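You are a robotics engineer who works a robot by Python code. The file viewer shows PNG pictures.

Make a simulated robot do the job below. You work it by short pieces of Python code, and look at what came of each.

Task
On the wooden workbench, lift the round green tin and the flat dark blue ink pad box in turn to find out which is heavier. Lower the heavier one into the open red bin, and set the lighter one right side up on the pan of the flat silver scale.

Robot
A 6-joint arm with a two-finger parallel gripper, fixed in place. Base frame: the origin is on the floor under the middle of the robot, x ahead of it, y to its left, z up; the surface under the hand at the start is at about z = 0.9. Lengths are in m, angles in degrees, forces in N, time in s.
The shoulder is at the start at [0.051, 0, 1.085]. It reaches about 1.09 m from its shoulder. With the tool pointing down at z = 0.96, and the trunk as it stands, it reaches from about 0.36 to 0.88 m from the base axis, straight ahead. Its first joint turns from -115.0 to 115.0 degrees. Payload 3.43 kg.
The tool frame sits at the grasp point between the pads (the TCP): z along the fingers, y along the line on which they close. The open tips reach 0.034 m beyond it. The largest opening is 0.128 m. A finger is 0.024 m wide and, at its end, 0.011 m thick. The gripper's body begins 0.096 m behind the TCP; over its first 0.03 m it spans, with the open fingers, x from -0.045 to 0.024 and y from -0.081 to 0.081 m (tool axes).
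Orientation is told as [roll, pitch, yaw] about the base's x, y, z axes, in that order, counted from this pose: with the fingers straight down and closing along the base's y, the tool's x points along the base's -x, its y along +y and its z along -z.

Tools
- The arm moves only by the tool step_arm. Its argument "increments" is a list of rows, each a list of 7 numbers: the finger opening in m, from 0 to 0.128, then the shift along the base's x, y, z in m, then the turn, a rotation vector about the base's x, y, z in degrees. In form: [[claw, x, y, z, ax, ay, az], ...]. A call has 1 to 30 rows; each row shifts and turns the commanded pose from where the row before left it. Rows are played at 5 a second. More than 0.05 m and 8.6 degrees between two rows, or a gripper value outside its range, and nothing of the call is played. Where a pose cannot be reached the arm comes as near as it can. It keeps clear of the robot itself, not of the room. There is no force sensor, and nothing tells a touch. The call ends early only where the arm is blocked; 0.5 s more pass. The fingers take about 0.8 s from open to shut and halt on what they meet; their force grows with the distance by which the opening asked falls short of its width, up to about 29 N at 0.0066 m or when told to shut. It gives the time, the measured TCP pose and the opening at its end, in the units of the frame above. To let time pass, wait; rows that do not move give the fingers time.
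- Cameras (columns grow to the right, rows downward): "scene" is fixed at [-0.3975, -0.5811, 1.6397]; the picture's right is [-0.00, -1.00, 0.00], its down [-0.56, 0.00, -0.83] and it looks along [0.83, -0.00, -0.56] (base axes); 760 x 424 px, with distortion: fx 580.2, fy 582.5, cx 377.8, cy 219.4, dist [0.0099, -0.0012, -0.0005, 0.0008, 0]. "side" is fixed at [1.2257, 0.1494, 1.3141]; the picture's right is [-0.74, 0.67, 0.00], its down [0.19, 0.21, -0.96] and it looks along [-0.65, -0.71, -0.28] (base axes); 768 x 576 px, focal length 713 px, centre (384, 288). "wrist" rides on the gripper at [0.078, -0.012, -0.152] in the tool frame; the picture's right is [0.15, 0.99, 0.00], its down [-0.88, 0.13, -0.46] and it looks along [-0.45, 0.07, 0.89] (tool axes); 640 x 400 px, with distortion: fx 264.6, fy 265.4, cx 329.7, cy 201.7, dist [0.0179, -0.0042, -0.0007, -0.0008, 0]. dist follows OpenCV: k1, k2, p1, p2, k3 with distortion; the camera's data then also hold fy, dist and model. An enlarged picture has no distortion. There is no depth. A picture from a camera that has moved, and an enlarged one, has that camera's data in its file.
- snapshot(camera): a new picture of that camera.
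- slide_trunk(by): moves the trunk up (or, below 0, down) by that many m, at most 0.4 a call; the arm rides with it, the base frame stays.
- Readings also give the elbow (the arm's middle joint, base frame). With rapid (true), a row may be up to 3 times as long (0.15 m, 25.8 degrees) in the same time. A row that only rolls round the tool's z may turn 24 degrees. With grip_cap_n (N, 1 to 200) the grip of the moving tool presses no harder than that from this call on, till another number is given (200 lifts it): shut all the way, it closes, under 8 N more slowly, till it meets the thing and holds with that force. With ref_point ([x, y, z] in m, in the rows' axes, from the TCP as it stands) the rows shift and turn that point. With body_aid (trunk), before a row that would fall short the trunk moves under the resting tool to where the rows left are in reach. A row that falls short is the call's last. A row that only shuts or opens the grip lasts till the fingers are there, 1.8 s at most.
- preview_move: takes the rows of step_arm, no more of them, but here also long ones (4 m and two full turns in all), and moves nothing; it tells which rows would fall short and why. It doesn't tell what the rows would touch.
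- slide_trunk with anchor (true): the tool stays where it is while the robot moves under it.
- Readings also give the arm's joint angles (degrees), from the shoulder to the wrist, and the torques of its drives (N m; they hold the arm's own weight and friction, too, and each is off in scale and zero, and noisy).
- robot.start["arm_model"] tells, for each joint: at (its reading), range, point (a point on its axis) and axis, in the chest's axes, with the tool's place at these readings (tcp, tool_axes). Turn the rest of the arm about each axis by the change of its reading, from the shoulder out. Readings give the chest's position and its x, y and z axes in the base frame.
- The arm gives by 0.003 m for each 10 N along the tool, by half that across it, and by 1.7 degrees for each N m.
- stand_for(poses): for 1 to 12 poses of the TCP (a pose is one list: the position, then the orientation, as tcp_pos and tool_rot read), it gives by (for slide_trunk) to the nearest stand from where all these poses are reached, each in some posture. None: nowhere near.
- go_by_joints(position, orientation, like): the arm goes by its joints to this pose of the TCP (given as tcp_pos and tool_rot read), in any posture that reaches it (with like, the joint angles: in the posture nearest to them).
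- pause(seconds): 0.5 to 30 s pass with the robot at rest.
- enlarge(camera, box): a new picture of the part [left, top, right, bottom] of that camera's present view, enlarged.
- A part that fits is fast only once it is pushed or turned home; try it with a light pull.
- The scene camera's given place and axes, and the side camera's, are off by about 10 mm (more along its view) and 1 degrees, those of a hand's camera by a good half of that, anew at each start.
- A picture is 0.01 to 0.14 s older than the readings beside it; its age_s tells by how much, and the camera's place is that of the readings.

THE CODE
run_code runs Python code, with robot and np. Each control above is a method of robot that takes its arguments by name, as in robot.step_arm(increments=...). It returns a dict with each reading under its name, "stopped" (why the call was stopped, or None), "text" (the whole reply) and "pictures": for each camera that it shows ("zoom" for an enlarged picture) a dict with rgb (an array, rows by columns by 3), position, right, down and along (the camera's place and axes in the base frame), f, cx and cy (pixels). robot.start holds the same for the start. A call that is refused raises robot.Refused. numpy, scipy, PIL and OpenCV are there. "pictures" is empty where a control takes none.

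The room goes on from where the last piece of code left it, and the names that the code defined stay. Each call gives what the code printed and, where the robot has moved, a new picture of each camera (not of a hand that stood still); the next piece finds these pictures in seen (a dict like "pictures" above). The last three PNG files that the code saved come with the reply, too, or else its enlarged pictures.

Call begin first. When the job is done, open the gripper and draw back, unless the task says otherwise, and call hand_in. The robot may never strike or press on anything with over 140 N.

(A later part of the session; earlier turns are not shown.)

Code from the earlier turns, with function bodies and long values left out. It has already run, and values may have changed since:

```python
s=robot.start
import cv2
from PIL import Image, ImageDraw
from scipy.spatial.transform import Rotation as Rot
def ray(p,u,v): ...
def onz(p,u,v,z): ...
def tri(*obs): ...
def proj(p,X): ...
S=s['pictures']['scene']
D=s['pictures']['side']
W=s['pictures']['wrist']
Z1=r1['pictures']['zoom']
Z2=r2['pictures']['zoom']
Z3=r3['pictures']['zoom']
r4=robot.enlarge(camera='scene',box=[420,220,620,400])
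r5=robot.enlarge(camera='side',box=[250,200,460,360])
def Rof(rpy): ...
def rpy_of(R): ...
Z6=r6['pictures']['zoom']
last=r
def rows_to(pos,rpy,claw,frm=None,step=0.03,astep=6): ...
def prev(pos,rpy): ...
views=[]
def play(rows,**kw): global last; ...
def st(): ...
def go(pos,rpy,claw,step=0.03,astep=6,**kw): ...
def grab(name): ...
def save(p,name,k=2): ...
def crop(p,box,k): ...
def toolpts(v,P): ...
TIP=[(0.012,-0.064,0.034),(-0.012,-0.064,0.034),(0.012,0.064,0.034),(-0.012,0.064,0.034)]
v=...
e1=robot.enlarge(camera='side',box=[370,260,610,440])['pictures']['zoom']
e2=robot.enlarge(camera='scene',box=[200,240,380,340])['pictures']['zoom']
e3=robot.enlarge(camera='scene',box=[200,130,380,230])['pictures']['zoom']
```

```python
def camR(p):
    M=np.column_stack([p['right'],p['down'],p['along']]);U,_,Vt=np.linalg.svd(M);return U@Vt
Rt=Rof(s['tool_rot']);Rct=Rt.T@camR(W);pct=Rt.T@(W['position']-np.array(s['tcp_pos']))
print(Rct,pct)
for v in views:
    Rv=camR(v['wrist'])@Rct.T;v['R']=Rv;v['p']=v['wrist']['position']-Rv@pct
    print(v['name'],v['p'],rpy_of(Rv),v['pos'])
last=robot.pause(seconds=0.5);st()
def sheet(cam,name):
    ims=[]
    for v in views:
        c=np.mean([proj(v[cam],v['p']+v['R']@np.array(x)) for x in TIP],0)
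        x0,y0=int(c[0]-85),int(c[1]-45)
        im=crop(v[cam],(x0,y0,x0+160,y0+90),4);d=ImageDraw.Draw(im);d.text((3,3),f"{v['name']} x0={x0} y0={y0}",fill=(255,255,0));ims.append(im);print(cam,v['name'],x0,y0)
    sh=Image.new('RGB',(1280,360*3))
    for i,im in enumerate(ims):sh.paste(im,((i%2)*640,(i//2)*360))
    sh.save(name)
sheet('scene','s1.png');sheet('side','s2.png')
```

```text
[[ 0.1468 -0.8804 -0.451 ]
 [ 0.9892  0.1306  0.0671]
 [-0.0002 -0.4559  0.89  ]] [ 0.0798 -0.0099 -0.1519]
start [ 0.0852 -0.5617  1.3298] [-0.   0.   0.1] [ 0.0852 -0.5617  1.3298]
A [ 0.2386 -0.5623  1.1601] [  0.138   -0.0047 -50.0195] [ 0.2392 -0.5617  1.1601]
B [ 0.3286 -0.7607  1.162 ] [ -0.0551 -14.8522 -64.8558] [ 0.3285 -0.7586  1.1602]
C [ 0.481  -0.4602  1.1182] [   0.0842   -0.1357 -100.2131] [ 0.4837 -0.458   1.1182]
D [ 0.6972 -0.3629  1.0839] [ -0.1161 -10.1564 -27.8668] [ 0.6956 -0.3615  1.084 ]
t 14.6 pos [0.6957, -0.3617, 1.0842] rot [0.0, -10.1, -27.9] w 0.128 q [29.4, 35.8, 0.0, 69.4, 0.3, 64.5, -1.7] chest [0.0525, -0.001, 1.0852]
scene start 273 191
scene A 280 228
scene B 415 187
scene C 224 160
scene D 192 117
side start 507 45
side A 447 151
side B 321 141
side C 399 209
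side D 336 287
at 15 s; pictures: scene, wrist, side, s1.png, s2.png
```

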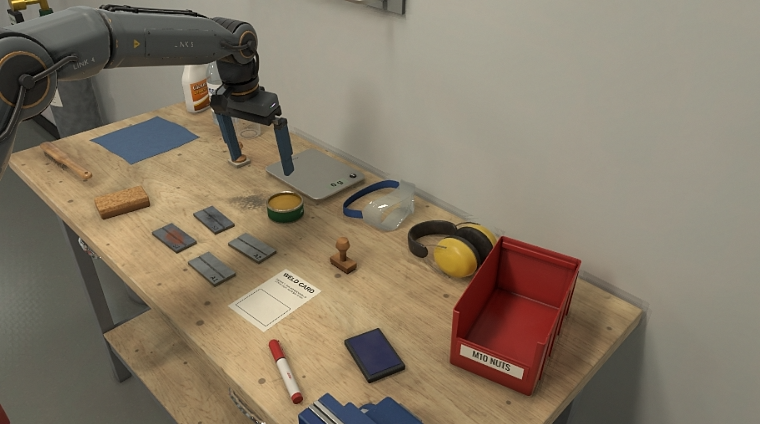

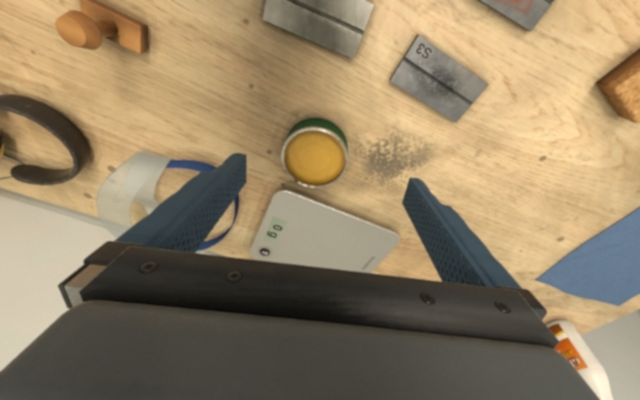

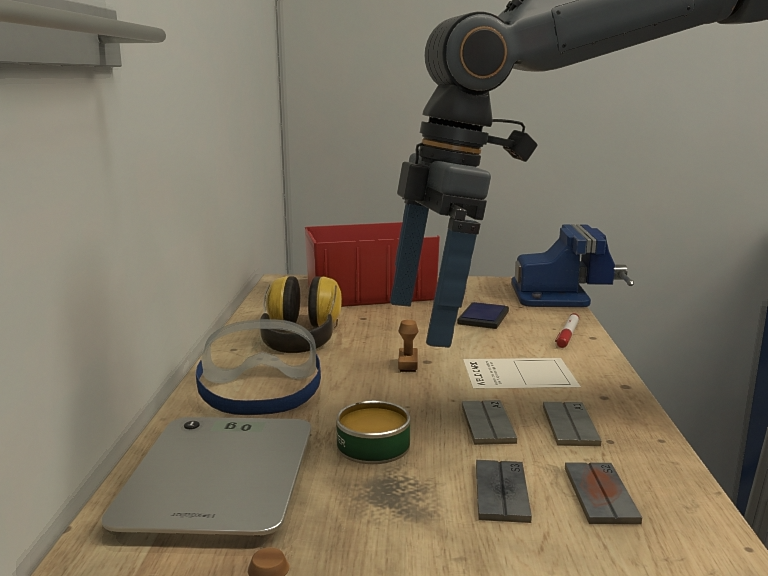

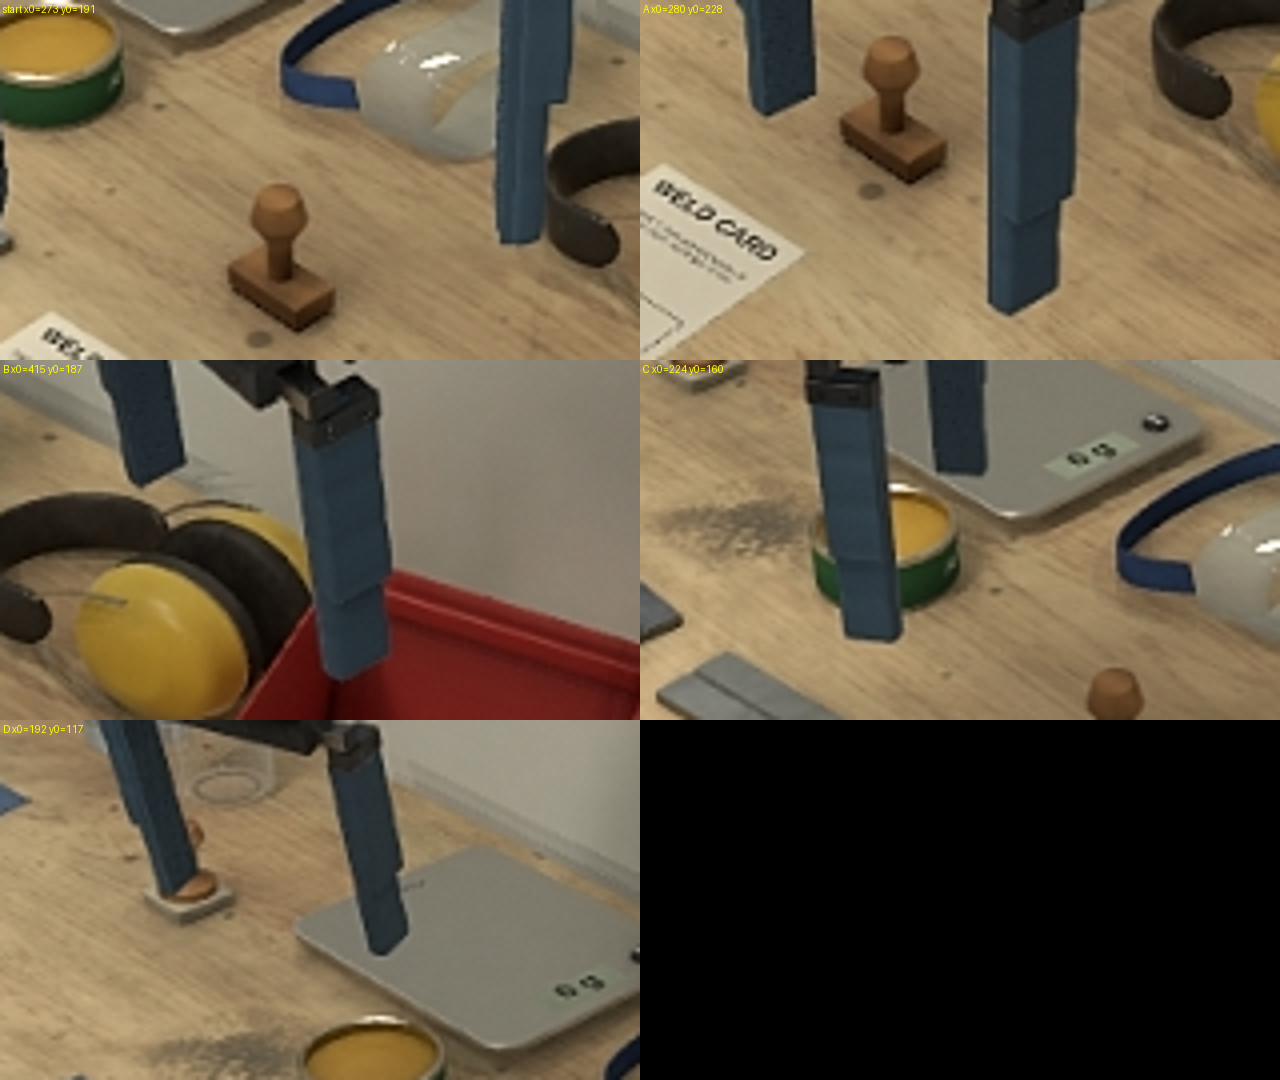

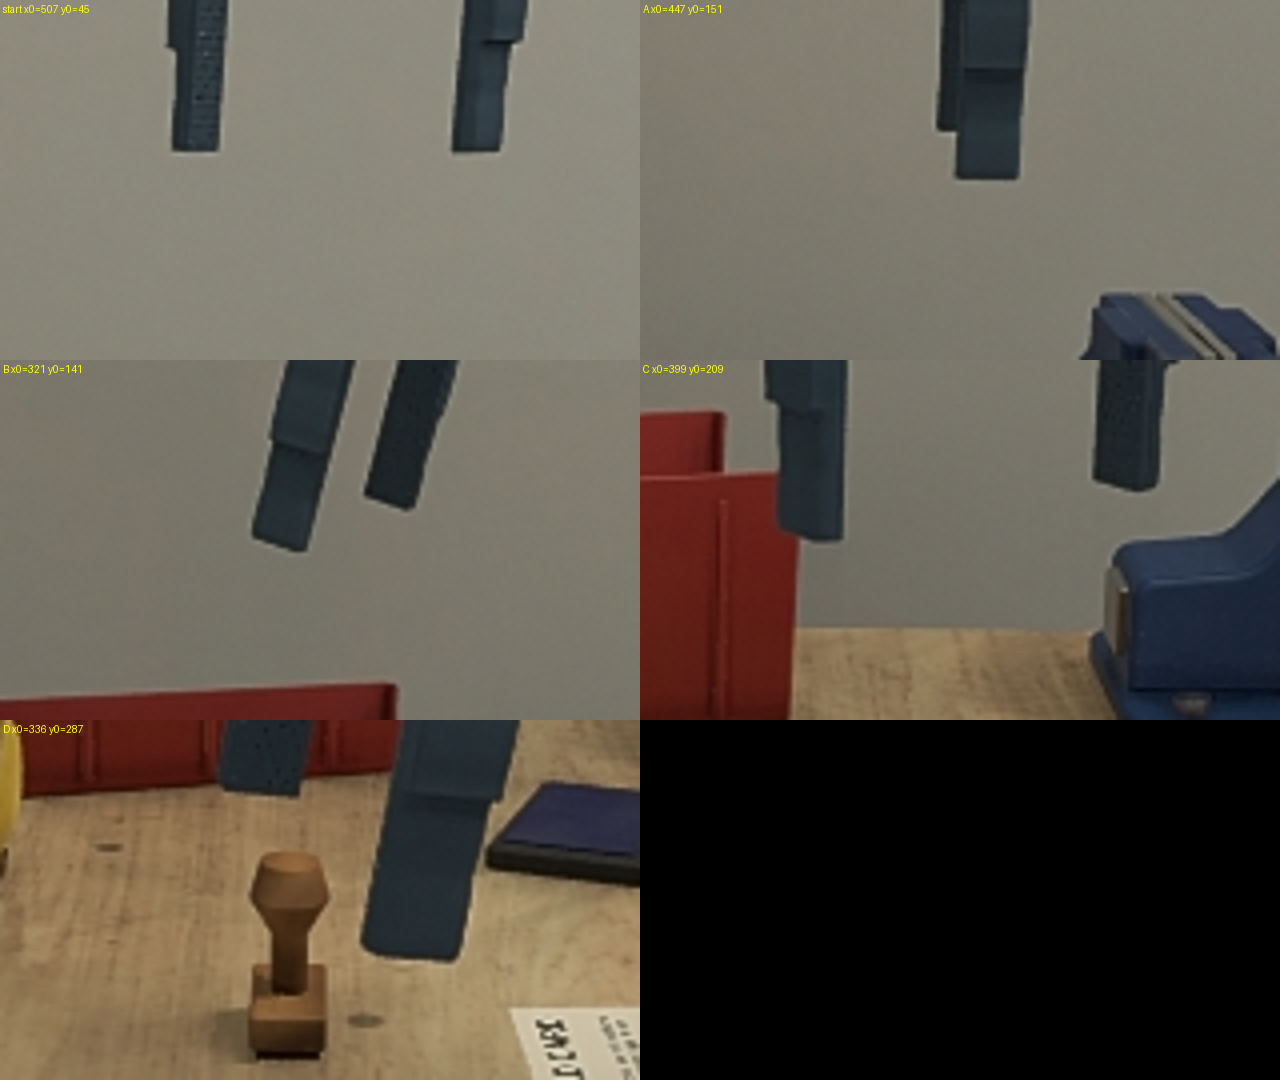

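```python
from scipy.optimize import least_squares
Z4=r4['pictures']['zoom'];Z5=r5['pictures']['zoom']
V={v['name']:v for v in views}
pct=np.array([0.078,-0.012,-0.152])
for v in views:
    v['p']=0.5*(v['wrist']['position']-v['R']@pct)+0.5*v['pos']
def w2(n,u,v): return ('wrist',n,V[n]['wrist'],(u-0.5)/2,(v-0.5)/2)
def sc(p,u,v): return ('scene',None,p,u,v)
def sd(p,u,v): return ('side',None,p,u,v)
F={
'c1':[w2('A',907,222),w2('C',462,183),sc(e2,270,388),sd(e1,610,313)],
'c2':[w2('A',1046,220),w2('C',548,36),sc(e2,117,278),sd(e1,675,406)],
'c3':[w2('A',993,395),w2('C',731,203),sc(e2,362,121),sd(e1,331,411)],
'c4':[w2('A',876,396),w2('C',636,318),sc(e2,515,215),sd(e1,299,317)],
'k1':[w2('C',699,353),sc(e2,581,151),sd(e1,183,327)],
'k2':[w2('A',810,112),w2('C',303,209),sd(e1,713,250)],
'k3':[w2('B',812,234),w2('A',661,529),sc(Z4,207,177),sd(Z5,414,428)],
'k4':[w2('C',997,252),w2('D',539,302),sc(e3,476,370)],
'k5':[w2('C',803,188),w2('D',492,42),sc(e2,360,61),sd(e1,267,450)],
'k6':[w2('A',1104,189),sc(e2,31,266),sd(e1,749,441)],
'T':[w2('C',1204,373),w2('D',529,504),sc(e3,646,191),sd(Z1,229,233)],
'disp':[w2('C',1170,323),w2('D',549,463),sc(e3,578,226),sd(Z1,334,238)],
'hex':[w2('D',737,526),sc(Z3,301,103),sd(Z1,232,439)],
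'tin':[w2('C',1088,146),w2('D',630,314),w2('A',1134,537),sc(e3,359,302),sd(Z1,640,220)],
'bBR':[w2('B',603,486),sc(Z4,523,95),sd(Z5,205,97)],
'bBL':[w2('B',772,434),sc(Z4,338,39),sd(Z5,240,156)],
'bFL':[w2('B',592,131),sc(Z4,224,210),sd(Z5,688,129)],
'bFR':[w2('B',389,248),sc(Z4,441,290),sd(Z5,617,78)],
'p1':[sc(Z6,256,139),sd(Z2,408,292)],
'p2':[sc(Z6,391,91),sd(Z2,227,272)],
'p3':[sc(Z6,502,250),sd(Z2,297,191)],
'p4':[sc(Z6,358,304),sd(Z2,468,210)],
'pc':[sc(Z6,374,194),sd(Z2,352,240),w2('A',663,335)],
}
org={'scene':{'start':(273,191),'A':(280,228),'B':(415,187),'C':(224,160),'D':(192,117)},'side':{'start':(507,45),'A':(447,151),'B':(321,141),'C':(399,209),'D':(336,287)}}
I,O=0.064,0.075;h=0.0115
TO=[('scene','start',h,-I,500,243),('scene','A',h,I,128,115),('scene','A',-h,I,175,96),('scene','A',h,-O,370,315),('scene','A',-h,-O,418,288),
('scene','B',h,I,141,126),('scene','B',-h,I,186,104),('scene','B',h,-O,342,321),('scene','B',-h,-O,388,295),
('scene','C',h,I,296,112),('scene','C',-h,I,345,115),('scene','C',h,-O,206,277),('scene','C',-h,-O,255,281),
('scene','D',h,I,170,177),('scene','D',-h,I,197,152),('scene','D',h,-O,384,235),('scene','D',-h,-O,408,213),
('side','start',h,-I,220,151),('side','start',-h,-I,188,151),('side','start',h,O,500,151),('side','start',-h,I,452,152),
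('side','A',h,O,379,179),('side','A',-h,O,316,179),('side','B',h,-I,410,151),('side','B',-h,-I,364,135),('side','B',h,O,303,191),('side','B',-h,O,252,176),
('side','C',h,-I,500,131),('side','C',-h,-I,453,119),('side','C',h,I,203,180),('side','C',-h,O,140,167),
('side','D',h,-I,299,76),('side','D',-h,-I,225,71),('side','D',h,O,457,242),('side','D',-h,O,365,232)]
WT=[((h,-I,.034),491,309),((-h,-I,.034),493,364),((h,I,.034),820,356),((-h,I,.034),806,404)]
names=list(F);vn=list(V)
def setpose(p,pos,Rm):
    q=dict(p);q['position']=pos;q['right'],q['down'],q['along']=Rm.T;return q
def rv(x): return Rot.from_rotvec(x).as_matrix()
def fixcam(kind,p,x):
    o={'scene':6,'side':12}[kind]
    return setpose(p,p['position']+x[o:o+3],camR(p)@rv(x[o+3:o+6]))
def wcam(p,tp,tR,x): return setpose(p,tp+tR@(pct+x[0:3]),tR@Rct@rv(x[3:6]))
def vpose(n,x):
    i=18+6*vn.index(n);return V[n]['p']+x[i:i+3],rv(x[i+3:i+6])@V[n]['R']
n0=18+6*len(vn)
def res(x,show=False):
    r=[]
    for j,k in enumerate(names):
        X=x[n0+3*j:n0+3*j+3];rr=[]
        for kind,n,p,u,v_ in F[k]:
            if kind=='wrist': q=wcam(p,*vpose(n,x),x);sg=0.6
            else: q=fixcam(kind,p,x);sg=0.5*p['f']/650
            rr+=list((proj(q,X)-[u,v_])/sg)
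        r+=rr
        if show: print(k,X,np.round(rr,1))
    for cam,n,a,b,u,v_ in TO:
        tp,tR=vpose(n,x);o=org[cam][n]
        e=(proj(fixcam(cam,V[n][cam],x),tp+tR@np.array([a,b,.034]))-[o[0]+u/4-.5,o[1]+v_/4-.5])/0.7;r+=list(e)
        if show: print(cam,n,np.round(e,1),end=';')
    for P,u,v_ in WT:
        e=(proj(wcam(W,np.zeros(3),np.eye(3),x),P)-[(u-.5)/2,(v_-.5)/2])/1.0;r+=list(e)
        if show: print('w',np.round(e,1))
    r+=list(x[0:3]/0.005)+list(x[3:6]/0.01)+list(x[6:9]/0.015)+list(x[9:12]/0.02)+list(x[12:15]/0.015)+list(x[15:18]/0.02)
    for i in range(len(vn)): r+=list(x[18+6*i:21+6*i]/0.001)+list(x[21+6*i:24+6*i]/0.002)
    return np.array(r)
x0=np.concatenate([np.zeros(n0)]+[tri(*[(o[2],o[3],o[4]) for o in F[k]])[0] for k in names])
sol=least_squares(res,x0,loss='soft_l1');X=sol.x
res(X,True);print(X[:18].reshape(-1,3));print(X[18:n0].reshape(-1,6))
PT={k:X[n0+3*j:n0+3*j+3] for j,k in enumerate(names)}
```

```text
c1 [ 0.3532 -0.4066  0.8984] [ 0.3  0.2 -0.4  0.4 -0.2 -0.  -0.   0.4]
c2 [ 0.4217 -0.3277  0.8984] [-0.1 -0.3 -0.2 -0.5  0.3 -0.1 -0.7 -0. ]
c3 [ 0.5334 -0.4239  0.8992] [-0.4 -0.7  0.  -0.6 -0.  -0.1 -0.6 -0.4]
c4 [ 0.4647 -0.5027  0.8994] [-1.5 -0.4  0.2 -0.1 -0.8 -0.4 -0.4 -0.1]
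k1 [ 0.5117 -0.5322  0.8988] [-0.1 -0.6  0.5 -0.2  0.  -0.1]
k2 [ 0.2424 -0.4203  0.8982] [ 0.3 -0.2  0.3  0.8  0.5  0. ]
k3 [ 0.4524 -0.7466  0.8993] [-0.   0.   0.  -0.1  0.1 -0.2  0.1  0.1]
k4 [ 0.7218 -0.4636  0.8981] [-0.  -0.3 -0.2  0.1  0.1  0. ]
k5 [ 0.5817 -0.4166  0.8988] [ 0.5 -0.2 -0.3 -0.6 -0.3 -0.1 -0.8  0.2]
k6 [ 0.4293 -0.2872  0.8984] [ 0. -0.  0.  0. -0. -0.]
T [ 0.8832 -0.5531  0.9197] [ 0.2  0.  -0.1 -0.1 -0.1  0.2 -0.  -0. ]
disp [ 0.8447 -0.5142  0.9179] [ 0.4  0.4  0.1 -1.1  0.   0.1 -0.  -0. ]
hex [ 0.9684 -0.3893  0.9181] [-0.1 -0.  -0.6  0.5 -0.2 -0.2]
tin [ 0.7363 -0.3983  0.9331] [-2.1  2.7  0.2  2.5  1.2  0.6 -1.5 -0.1  0.5  0.6]
bBR [ 0.4073 -0.971   1.0226] [-0.3  0.5 -0.1 -0.4  0.4  1.5]
bBL [ 0.4788 -0.8445  1.0226] [-0.1 -0.   0.3 -0.7  0.4  0.6]
bFL [ 0.2736 -0.7358  1.0279] [ 1.5 -0.9  9.7  0.6 -0.4 -4.9]
bFR [ 0.2062 -0.8567  1.0231] [-0.8  0.7 -3.2  0.4 -1.7  0.1]
p1 [ 0.322  -0.5606  0.9119] [-0.3  0.2 -0.4 -0.2]
p2 [ 0.3476 -0.6113  0.9116] [ 0. -0.  0.  0.]
p3 [ 0.2687 -0.6504  0.9118] [ 0.2 -0.1  0.2  0.1]
p4 [ 0.2439 -0.599   0.9118] [-0.  0. -0. -0.]
pc [ 0.2948 -0.6046  0.9117] [-0.2  0.4  0.5  0.  -0.   2.4]
scene start [-0.2 -0.1];scene A [-0.2  0.7];scene A [ 0.9 -1.1];scene A [-0.7  0.3];scene A [ 0.7 -0.7];scene B [-0.2  0.5];scene B [ 0.7 -0.4];scene B [-0.7  0.2];scene B [ 1.5 -0.8];scene C [-0.  0.];scene C [-0.8  0.6];scene C [-0.7  0.3];scene C [0.3 0.9];scene D [ 1.7 -0.5];scene D [ 1.1 -0. ];scene D [0.6 0.5];scene D [ 0.6 -0.8];side start [ 0.1 -0.1];side start [1.  0.1];side start [ 0.5 -0.1];side start [-1.1 -0.3];side A [-0.2  0.2];side A [ 1.  -0.1];side B [ 0.3 -0.4];side B [0.8 0. ];side B [-0.7  0.4];side B [ 0.1 -0.1];side C [-1.1 -0.1];side C [-0.2 -0.1];side C [ 0.4 -0.7];side C [-1.6  0.5];side D [ 0.3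 -0.2];side D [ 0.2 -0.8];side D [ 0.3 -0.2];side D [2.2 1.1];w [ 2.1 -0. ]
w [ 1.1 -0.1]
w [-0.3 -0.8]
w [-1.1  0.5]
[[ 0.0038  0.002  -0.0108]
 [-0.0066 -0.0039  0.0007]
 [-0.0043 -0.0163  0.0165]
 [-0.0062  0.0124 -0.0057]
 [-0.0042  0.0065 -0.0085]
 [-0.0025 -0.0031  0.0061]]
[[ 0.0002 -0.0008 -0.0005 -0.0001 -0.      0.0001]
 [-0.      0.0002  0.0001  0.0004 -0.0008  0.0008]
 [-0.      0.0013  0.0002 -0.0003  0.0001 -0.0002]
 [-0.0006 -0.0001  0.0005 -0.0005  0.0002 -0.0003]
 [ 0.0005 -0.0002 -0.0002  0.0004  0.0006 -0.0008]]
at 15 s; pictures: none, as the robot has not moved
```

```python
fs=lambda p:fixcam('scene',p,X);fd=lambda p:fixcam('side',p,X)
def fw(p):
    tR=camR(p)@Rct.T;return wcam(p,p['position']-tR@pct,tR,X)
print('tin rim',[onz(fd(Z1),u,v,0.933) for u,v in [(556,221),(724,221),(640,180),(640,263)]])
print('tin rim',[onz(fs(e3),u,v,0.933) for u,v in [(280,305),(437,299),(359,258),(359,348)]])
print('tin bottom',onz(fd(Z1),640,322,0.899),onz(fs(e3),362,396,0.899))
print('pad base',[onz(fs(Z6),u,v,0.909) for u,v in [(234,142),(398,83),(523,259),(352,321)]])
print('pad base',[onz(fd(Z2),u,v,0.909) for u,v in [(205,282),(424,306),(488,215),(288,191)]])
print('scale',[onz(fd(Z1),u,v,0.918) for u,v in [(183,217),(503,222),(427,478),(15,470)]])
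print('scale',[onz(fs(e3),u,v,0.918) for u,v in [(264,160),(478,73),(706,192),(493,300)]])
WP=([0.70,-0.40,1.03],[0,-18,-30])
def settle(pos,rpy,claw,n=2,**kw):
    global last
    for i in range(n):
        play(rows_to(pos,rpy,claw,step=0.01,astep=3),**kw);last=robot.pause(seconds=0.5)
def sample(n):
    global last
    T=[]
    for i in range(n):
        last=robot.pause(seconds=0.5);T.append(last['joint torques'])
    return np.array(T)
def weigh(claw,n=25):
    out=[]
    for sg in (-1,1):
        go(np.array(WP[0])+[0,0,sg*0.03],WP[1],claw,step=0.02,astep=4)
        play([[claw,0,0,-sg*0.005,0,0,0]]*6);robot.pause(seconds=1)
        T=sample(n);out.append(T);print(sg,last['tcp_pos'],T.mean(0),T.std(0)/np.sqrt(n))
    return out
import time;t0=time.time()
E1=weigh(0.10);print(time.time()-t0)
```

```text
tin rim [array([ 0.7676, -0.4274,  0.933 ]), array([ 0.7058, -0.3695,  0.933 ]), array([ 0.7052, -0.434 ,  0.933 ]), array([ 0.7656, -0.3657,  0.933 ])]
tin rim [array([ 0.7328, -0.3572,  0.933 ]), array([ 0.7398, -0.4423,  0.933 ]), array([ 0.7826, -0.3942,  0.933 ]), array([ 0.6905, -0.4056,  0.933 ])]
tin bottom [ 0.7633 -0.3689  0.899 ] [ 0.6947 -0.404   0.899 ]
pad base [array([ 0.3235, -0.5525,  0.909 ]), array([ 0.3546, -0.614 ,  0.909 ]), array([ 0.2669, -0.6578,  0.909 ]), array([ 0.2387, -0.5969,  0.909 ])]
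pad base [array([ 0.354 , -0.6147,  0.909 ]), array([ 0.3223, -0.5536,  0.909 ]), array([ 0.2364, -0.5964,  0.909 ]), array([ 0.2641, -0.6586,  0.909 ])]
scale [array([ 0.8908, -0.5895,  0.918 ]), array([ 0.7704, -0.469 ,  0.918 ]), array([ 0.9245, -0.3129,  0.918 ]), array([ 1.0419, -0.429 ,  0.918 ])]
scale [array([ 0.922 , -0.3174,  0.918 ]), array([ 1.0404, -0.4388,  0.918 ]), array([ 0.8858, -0.5893,  0.918 ]), array([ 0.7628, -0.4706,  0.918 ])]
t 16.1 pos [0.7012, -0.3992, 0.9981] rot [-0.2, -17.9, -29.7] w 0.0999 q [31.8, 38.2, 0.0, 78.6, 0.6, 45.3, -2.4] chest [0.0523, -0.0009, 1.0852]
-1 [0.7019, -0.3993, 1.0289] [  0.17   -26.92     0.368  -11.7864   0.1828  -0.152    0.254 ] [0.0836 0.0887 0.0741 0.0882 0.0133 0.0097 0.0137]
t 32.5 pos [0.7014, -0.4007, 1.0605] rot [0.3, -17.8, -30.4] w 0.0999 q [31.9, 35.5, 0.0, 74.4, 0.9, 52.3, -2.0] chest [0.0525, -0.0011, 1.0851]
1 [0.6989, -0.4003, 1.0313] [  0.198  -26.7284   0.4056 -11.8604   0.188   -0.1732   0.2388] [0.0913 0.0678 0.111  0.0761 0.013  0.0101 0.0104]
27.431854248046875
at 48 s; pictures: scene, wrist, side
```

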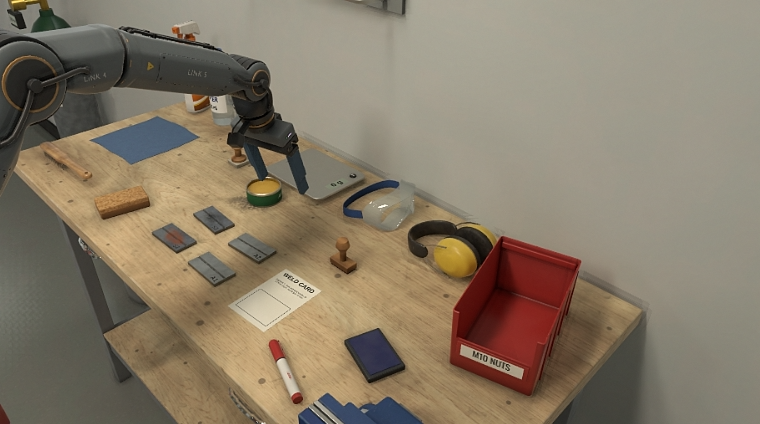

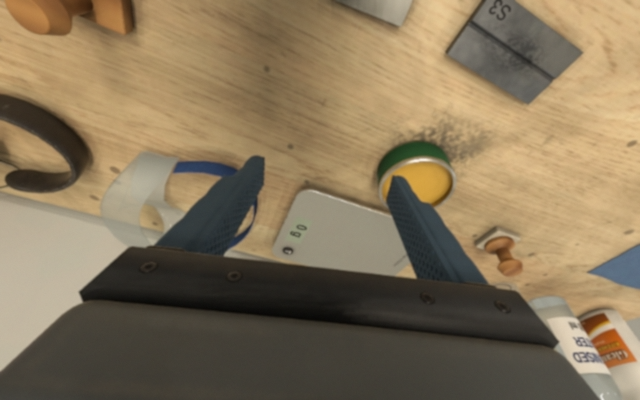

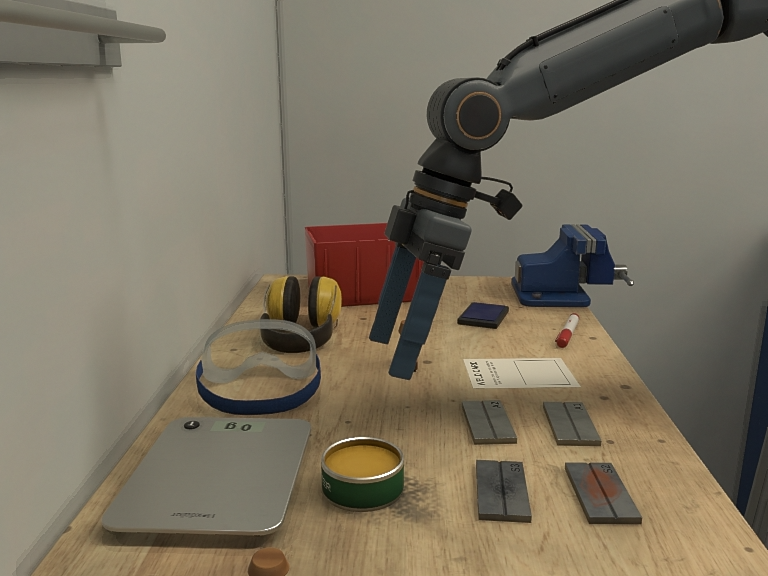

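```python
a=seen['side']['rgb'].astype(float);b=D['rgb'].astype(float)
d1=np.clip(np.abs(cv2.GaussianBlur(a,(5,5),1)-cv2.GaussianBlur(b,(5,5),1)).sum(2)*2,0,255).astype(np.uint8)
a=seen['scene']['rgb'].astype(float);b=V['C']['scene']['rgb'].astype(float)
d2=np.clip(np.abs(cv2.GaussianBlur(a,(5,5),1)-cv2.GaussianBlur(b,(5,5),1)).sum(2)*2,0,255).astype(np.uint8)
sh=Image.new('L',(1530,576));sh.paste(Image.fromarray(d1),(0,0));sh.paste(Image.fromarray(d2),(770,0));sh.save('diff.png')
robot.pause(seconds=3)
g1=robot.enlarge(camera='side',box=[270,390,470,540])['pictures']['zoom'];save(g1,'g1.png',1)
g2=robot.enlarge(camera='scene',box=[200,140,360,230])['pictures']['zoom'];save(g2,'g2.png',1)
```

```text
at 51 s; pictures: scene, wrist, side, diff.png, g1.png, g2.png
```

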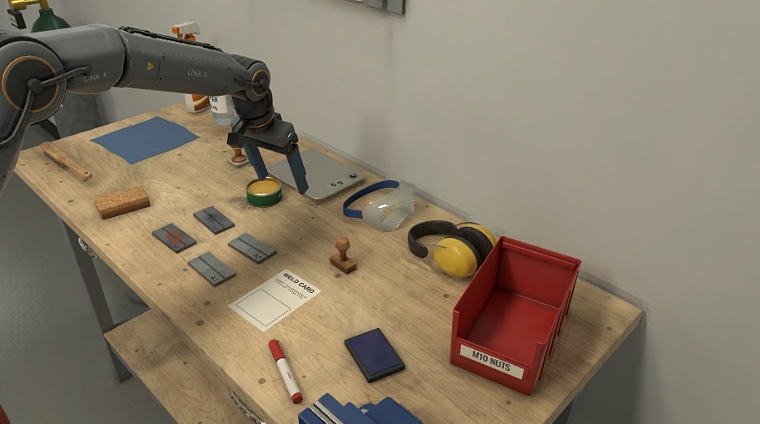

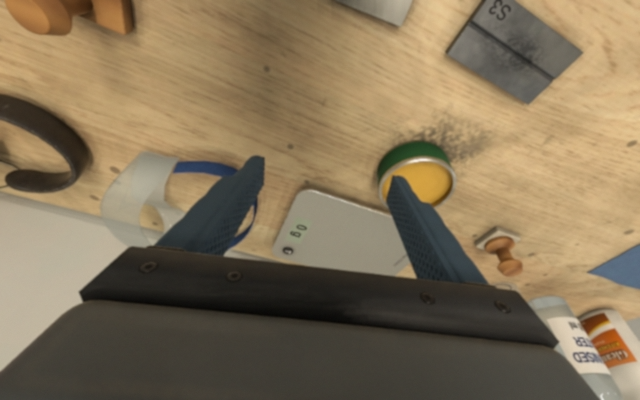

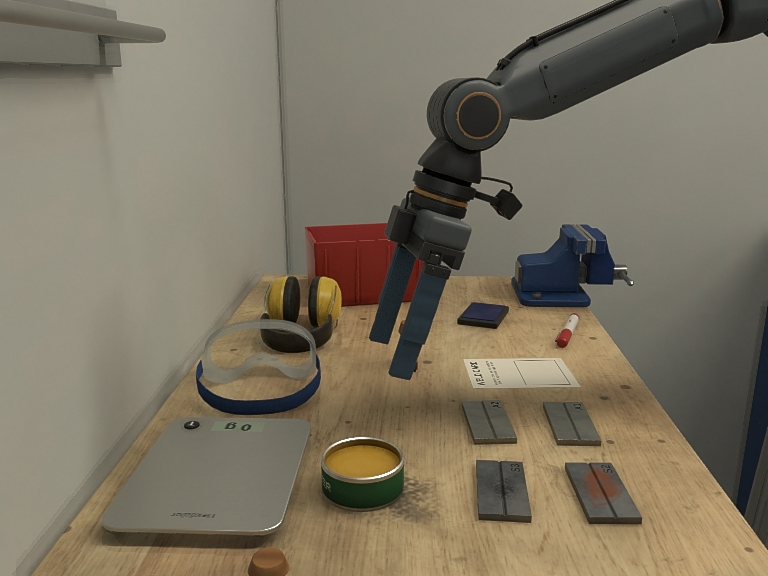

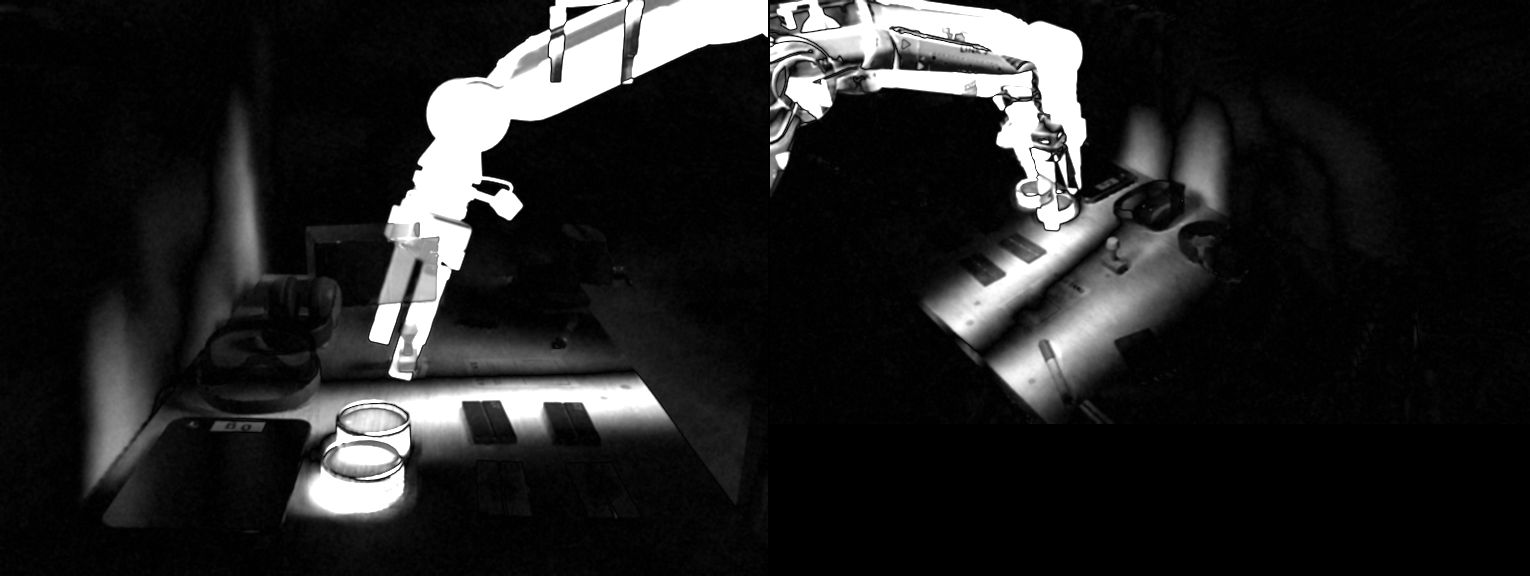

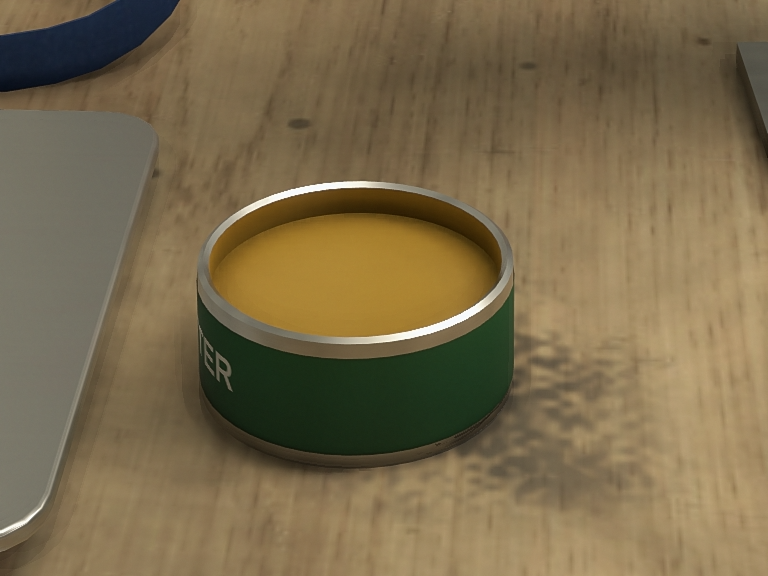

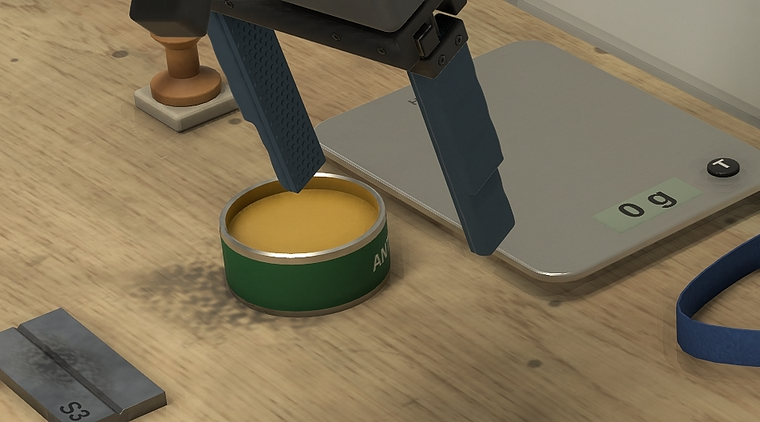

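```python
def circ(p,pts,z):
    P=np.array([onz(p,u,v,z)[:2] for u,v in pts])
    A=np.c_[2*P,np.ones(len(P))];c=np.linalg.lstsq(A,(P**2).sum(1),rcond=None)[0]
    return c[:2],np.sqrt(c[2]+c[:2]@c[:2])
for z in (0.933,0.935):
    print(z,circ(fd(g1),[(196,266),(515,260),(358,181),(352,346)],z),circ(fs(g2),[(219,222),(387,214),(305,173),(300,259)],z))
print('bottom',onz(fd(g1),355,468,0.899),onz(fs(g2),305,317,0.899))
c,_=circ(fd(g1),[(196,266),(515,260),(358,181),(352,346)],0.934)
TIN=c
yaw=-33;u=np.array([np.cos(np.radians(yaw)),np.sin(np.radians(yaw))])
gt=TIN-0.007*u
print(gt,prev([*gt,0.94],[0,-18,yaw]))
go([*(gt-0.01*u),1.0],[0,-18,yaw],0.128,step=0.02);settle([*(gt-0.01*u),1.0],[0,-18,yaw],0.128,1);st()
```

```text
0.933 (array([ 0.8016, -0.3415]), np.float64(0.04264515222700231)) (array([ 0.8067, -0.3399]), np.float64(0.04296364303374298))
0.935 (array([ 0.8039, -0.3388]), np.float64(0.04241626112064547)) (array([ 0.8034, -0.3406]), np.float64(0.04284482042446926))
bottom [ 0.8313 -0.308   0.899 ] [ 0.7627 -0.344   0.899 ]
[ 0.7969 -0.3363] every row is in reach
t 52.4 pos [0.7869, -0.3293, 1.0] rot [-0.1, -17.9, -32.6] w 0.128 q [23.2, 44.8, 0.0, 66.5, -3.9, 51.1, 11.4] chest [0.0526, -0.001, 1.0851]
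t 53.4 pos [0.7898, -0.3329, 1.0008] rot [0.2, -18.3, -33.1] w 0.128 q [23.3, 44.9, 0.0, 66.5, -3.8, 50.6, 11.7] chest [0.0526, -0.0011, 1.0851]
at 53 s; pictures: scene, wrist, side
```

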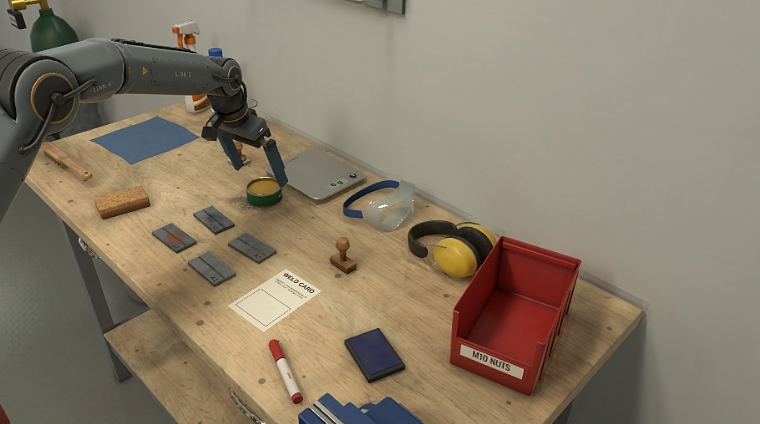

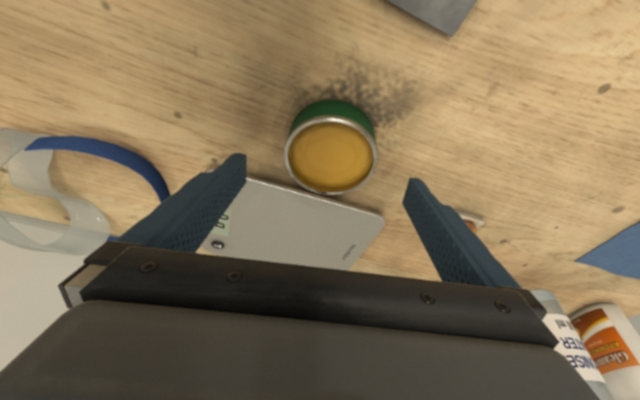

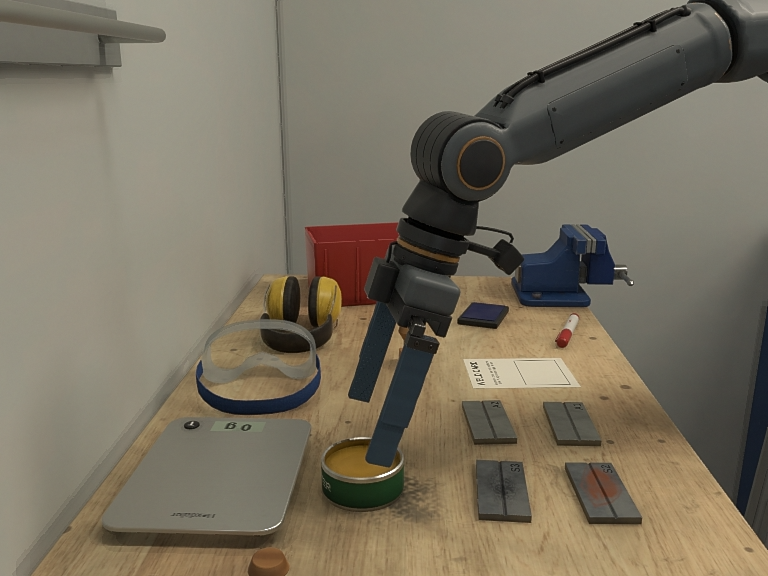

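```python
print(circ(fw(seen['wrist']),[(284,156),(378,156),(331,116),(331,195)],0.935))
TIN=np.array([0.8036,-0.3397]);gt=TIN-0.007*u
go([*gt,0.955],[0,-18,yaw],0.128,step=0.01);last=robot.pause(seconds=0.5)
settle([*gt,0.944],[0,-18,yaw],0.128,1);st()
robot.enlarge(camera='side',box=[270,390,470,540]);robot.enlarge(camera='scene',box=[200,140,360,230])
```

```text
(array([ 0.806 , -0.3401]), np.float64(0.04295034372772635))
t 54.8 pos [0.7985, -0.3369, 0.9545] rot [-0.1, -17.8, -33.1] w 0.128 q [23.3, 49.2, 0.0, 65.0, -4.2, 48.3, 12.1] chest [0.0526, -0.0011, 1.0851]
t 56.6 pos [0.7978, -0.335, 0.9426] rot [-0.1, -17.8, -33.1] w 0.128 q [23.2, 49.4, 0.0, 66.3, -4.3, 46.8, 12.4] chest [0.0526, -0.0011, 1.0851]
at 57 s; pictures: scene, wrist, side, 132_zoom.png, 133_zoom.png
```

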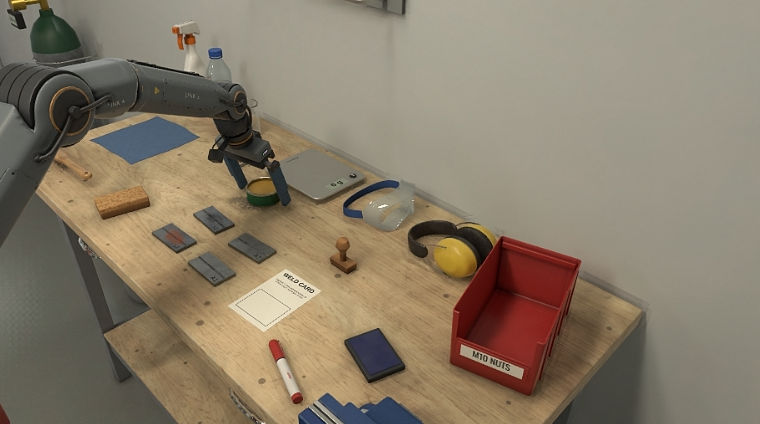

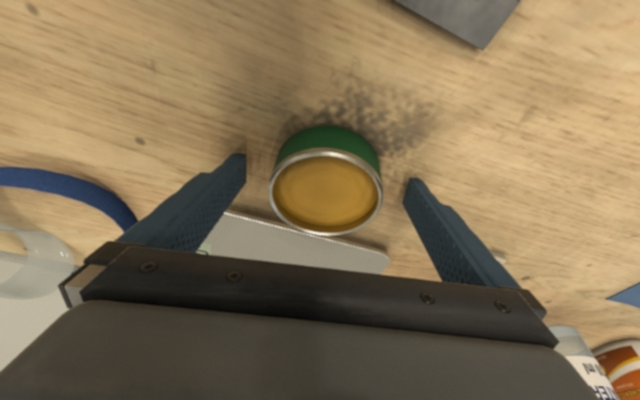

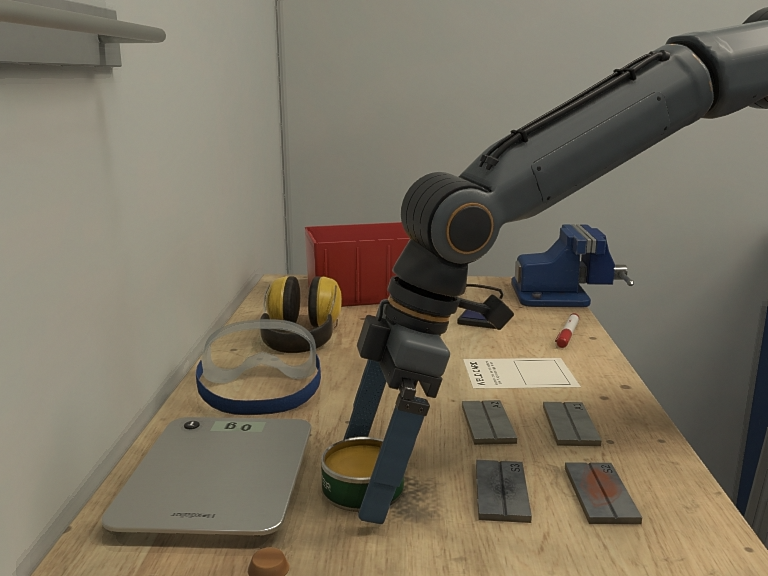

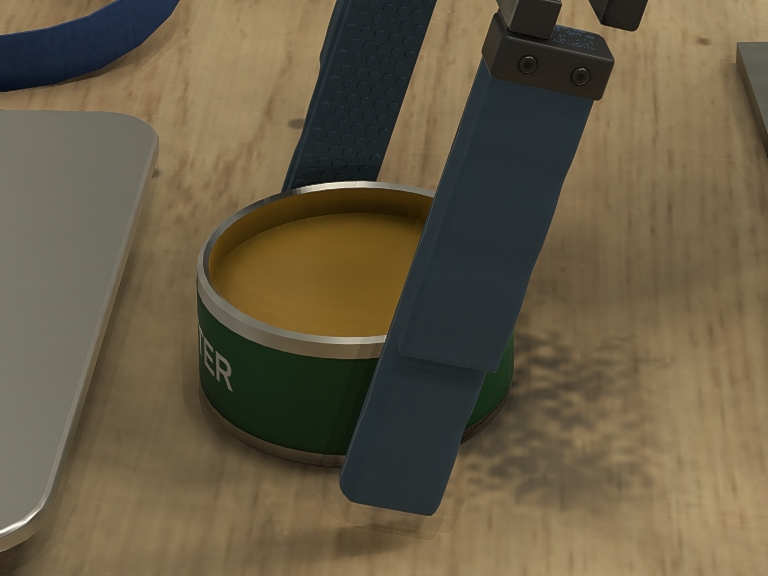

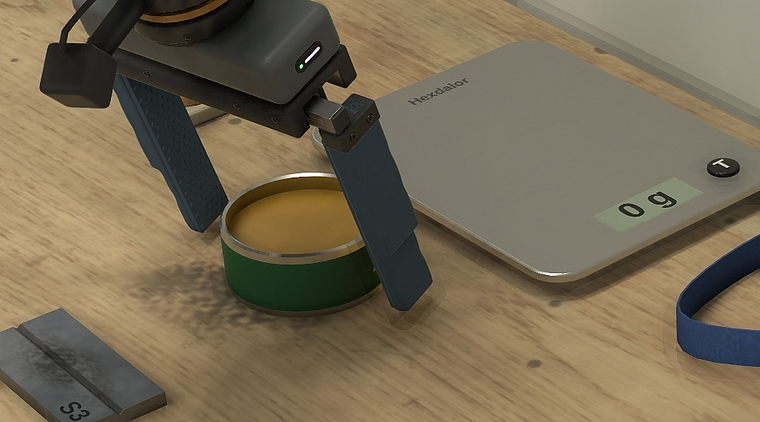

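```python
play([[0.11,0.0008,-0.0005,0,0,0,0],[0.095,0,0,0,0,0,0]],grip_cap_n=20)
play([[0.0,0,0,0,0,0,0]]*3,grip_cap_n=20);last=robot.pause(seconds=0.5);st()
TG=(np.array(last['tcp_pos']),np.array(last['tool_rot']))
if last['gripper_width']>0.075:
    play([[0.0,0,0,0.005,0,0,0]]*2+[[0.0,0,0,0.01,0,0,0]]*4);st()
robot.enlarge(camera='side',box=[270,360,470,510]);
```

```text
t 60.4 pos [0.7993, -0.3348, 0.9428] rot [0.1, -18.2, -33.1] w 0.0839 q [23.2, 49.3, 0.0, 66.5, -4.1, 46.2, 12.2] chest [0.0526, -0.001, 1.0851]
t 62.1 pos [0.7986, -0.3348, 0.9915] rot [0.1, -18.1, -33.1] w 0.0839 q [23.2, 46.8, 0.0, 64.1, -3.8, 51.3, 11.8] chest [0.0527, -0.0011, 1.0851]
at 62 s; pictures: scene, wrist, side, 139_zoom.png
```

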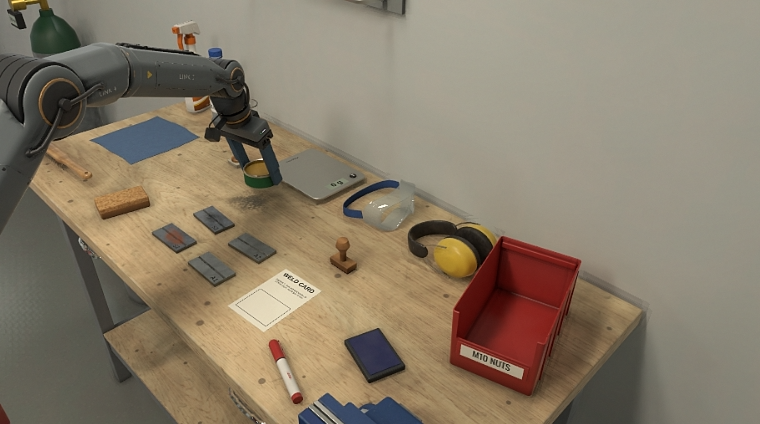

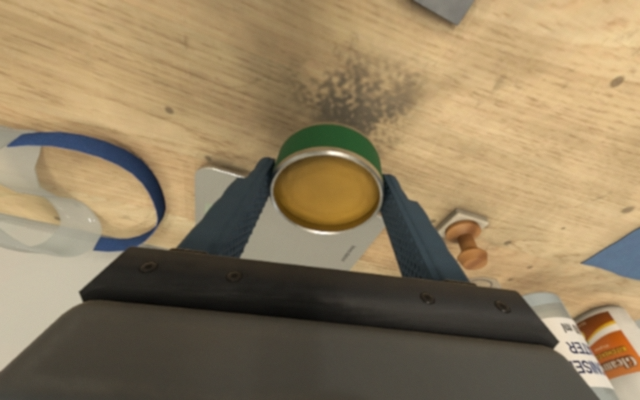

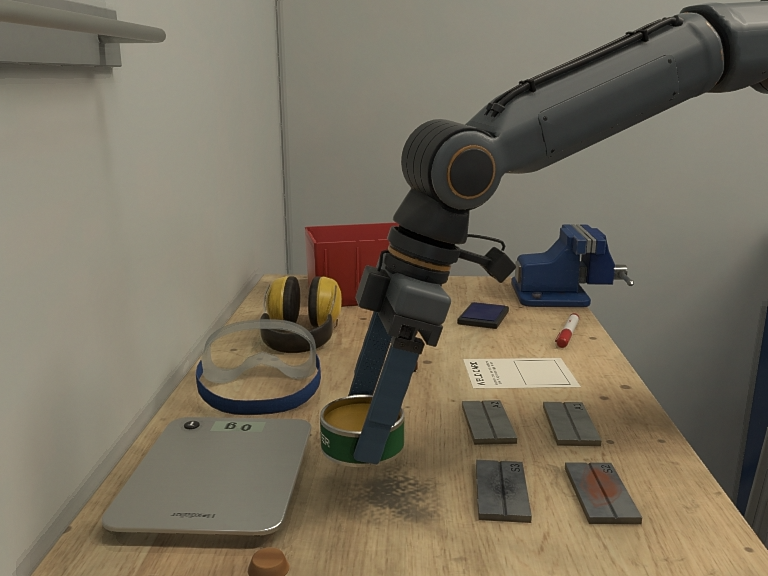

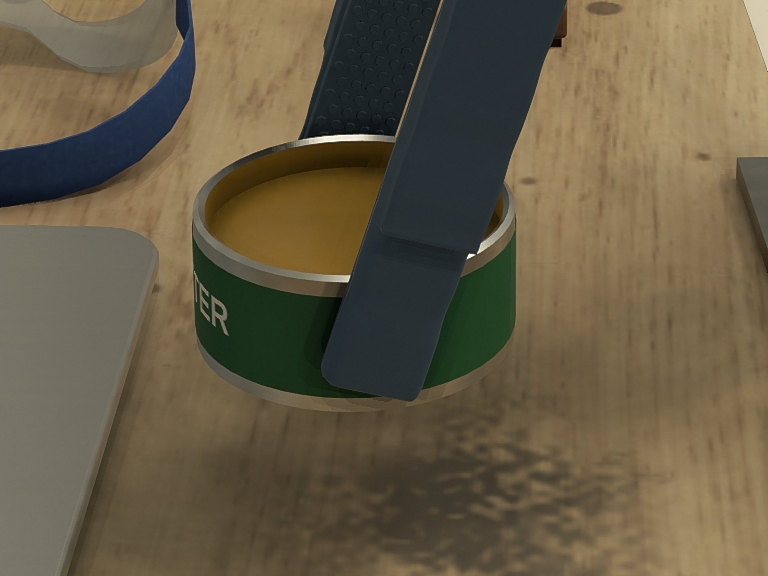

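```python
T1=weigh(0.0,n=30)
AM=s['arm_model']
def fk(q,chest):
    # returns joint points, axes and tool pose in the base frame
    Rm=np.eye(3);t=np.zeros(3);P=[];A=[]
    for i in range(7):
        p=np.array(AM['point'][i]);a=np.array(AM['axis'][i])
        P.append(Rm@p+t+chest);A.append(Rm@a)
        if np.linalg.norm(a)>0:
            Ri=rv(a/np.linalg.norm(a)*np.radians(q[i]-AM['at'][i]));t=Rm@(p-Ri@p)+t;Rm=Rm@Ri
    return np.array(P),np.array(A),Rm@np.array(AM['tcp'])+t+chest,Rm@np.array(AM['tool_axes']).T
P_,A_,tp,tR=fk(last['joint angles'],np.array(last['chest position']))
com=tp+tR@[0,0,0.026]
Jg=np.array([A_[i]@np.cross(com-P_[i],[0,0,9.81]) for i in range(7)]);print(tp,Jg)
def mass(T,E):
    T=np.vstack(T);E=np.vstack(E);d=T.mean(0)-E.mean(0);se=np.sqrt(T.var(0)/len(T)+E.var(0)/len(E))
    idx=[1,3,5];m=d[idx]/Jg[idx];sm=np.abs(se[idx]/Jg[idx]);w=1/sm**2
    print('per joint g',m*1000,'+-',sm*1000,'all',1000*(m@w)/w.sum(),'+-',1000/np.sqrt(w.sum()))
mass(T1,E1)
```

```text
t 63.6 pos [0.7004, -0.4013, 1.0027] rot [0.2, -18.0, -30.0] w 0.0839 q [32.0, 38.0, 0.0, 78.3, 1.1, 45.6, -2.7] chest [0.0527, -0.0011, 1.0851]
-1 [0.7001, -0.4006, 1.031] [  0.039  -28.2727   0.3617 -12.7933   0.197   -0.315    0.237 ] [0.0809 0.0715 0.0803 0.0809 0.0117 0.012  0.011 ]
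t 82.4 pos [0.7011, -0.4002, 1.0598] rot [0.0, -18.0, -30.0] w 0.0839 q [31.9, 35.4, 0.0, 74.6, 0.8, 52.1, -2.4] chest [0.0526, -0.0011, 1.0851]
1 [0.7019, -0.3996, 1.029] [  0.088  -28.405    0.3827 -12.7423   0.1823  -0.3203   0.2237] [0.0694 0.087  0.071  0.0723 0.0122 0.0125 0.0101]
[ 0.7023 -0.3994  1.0306] [ 0.0006 -7.5552  0.     -4.7812  0.0246 -0.8398 -0.0002]
per joint g [200.4756 197.5321 184.657 ] +- [10.7048 16.6977 13.4072] all 194.9622523980014 +- 7.47927855595319
at 100 s; pictures: scene, wrist, side
```

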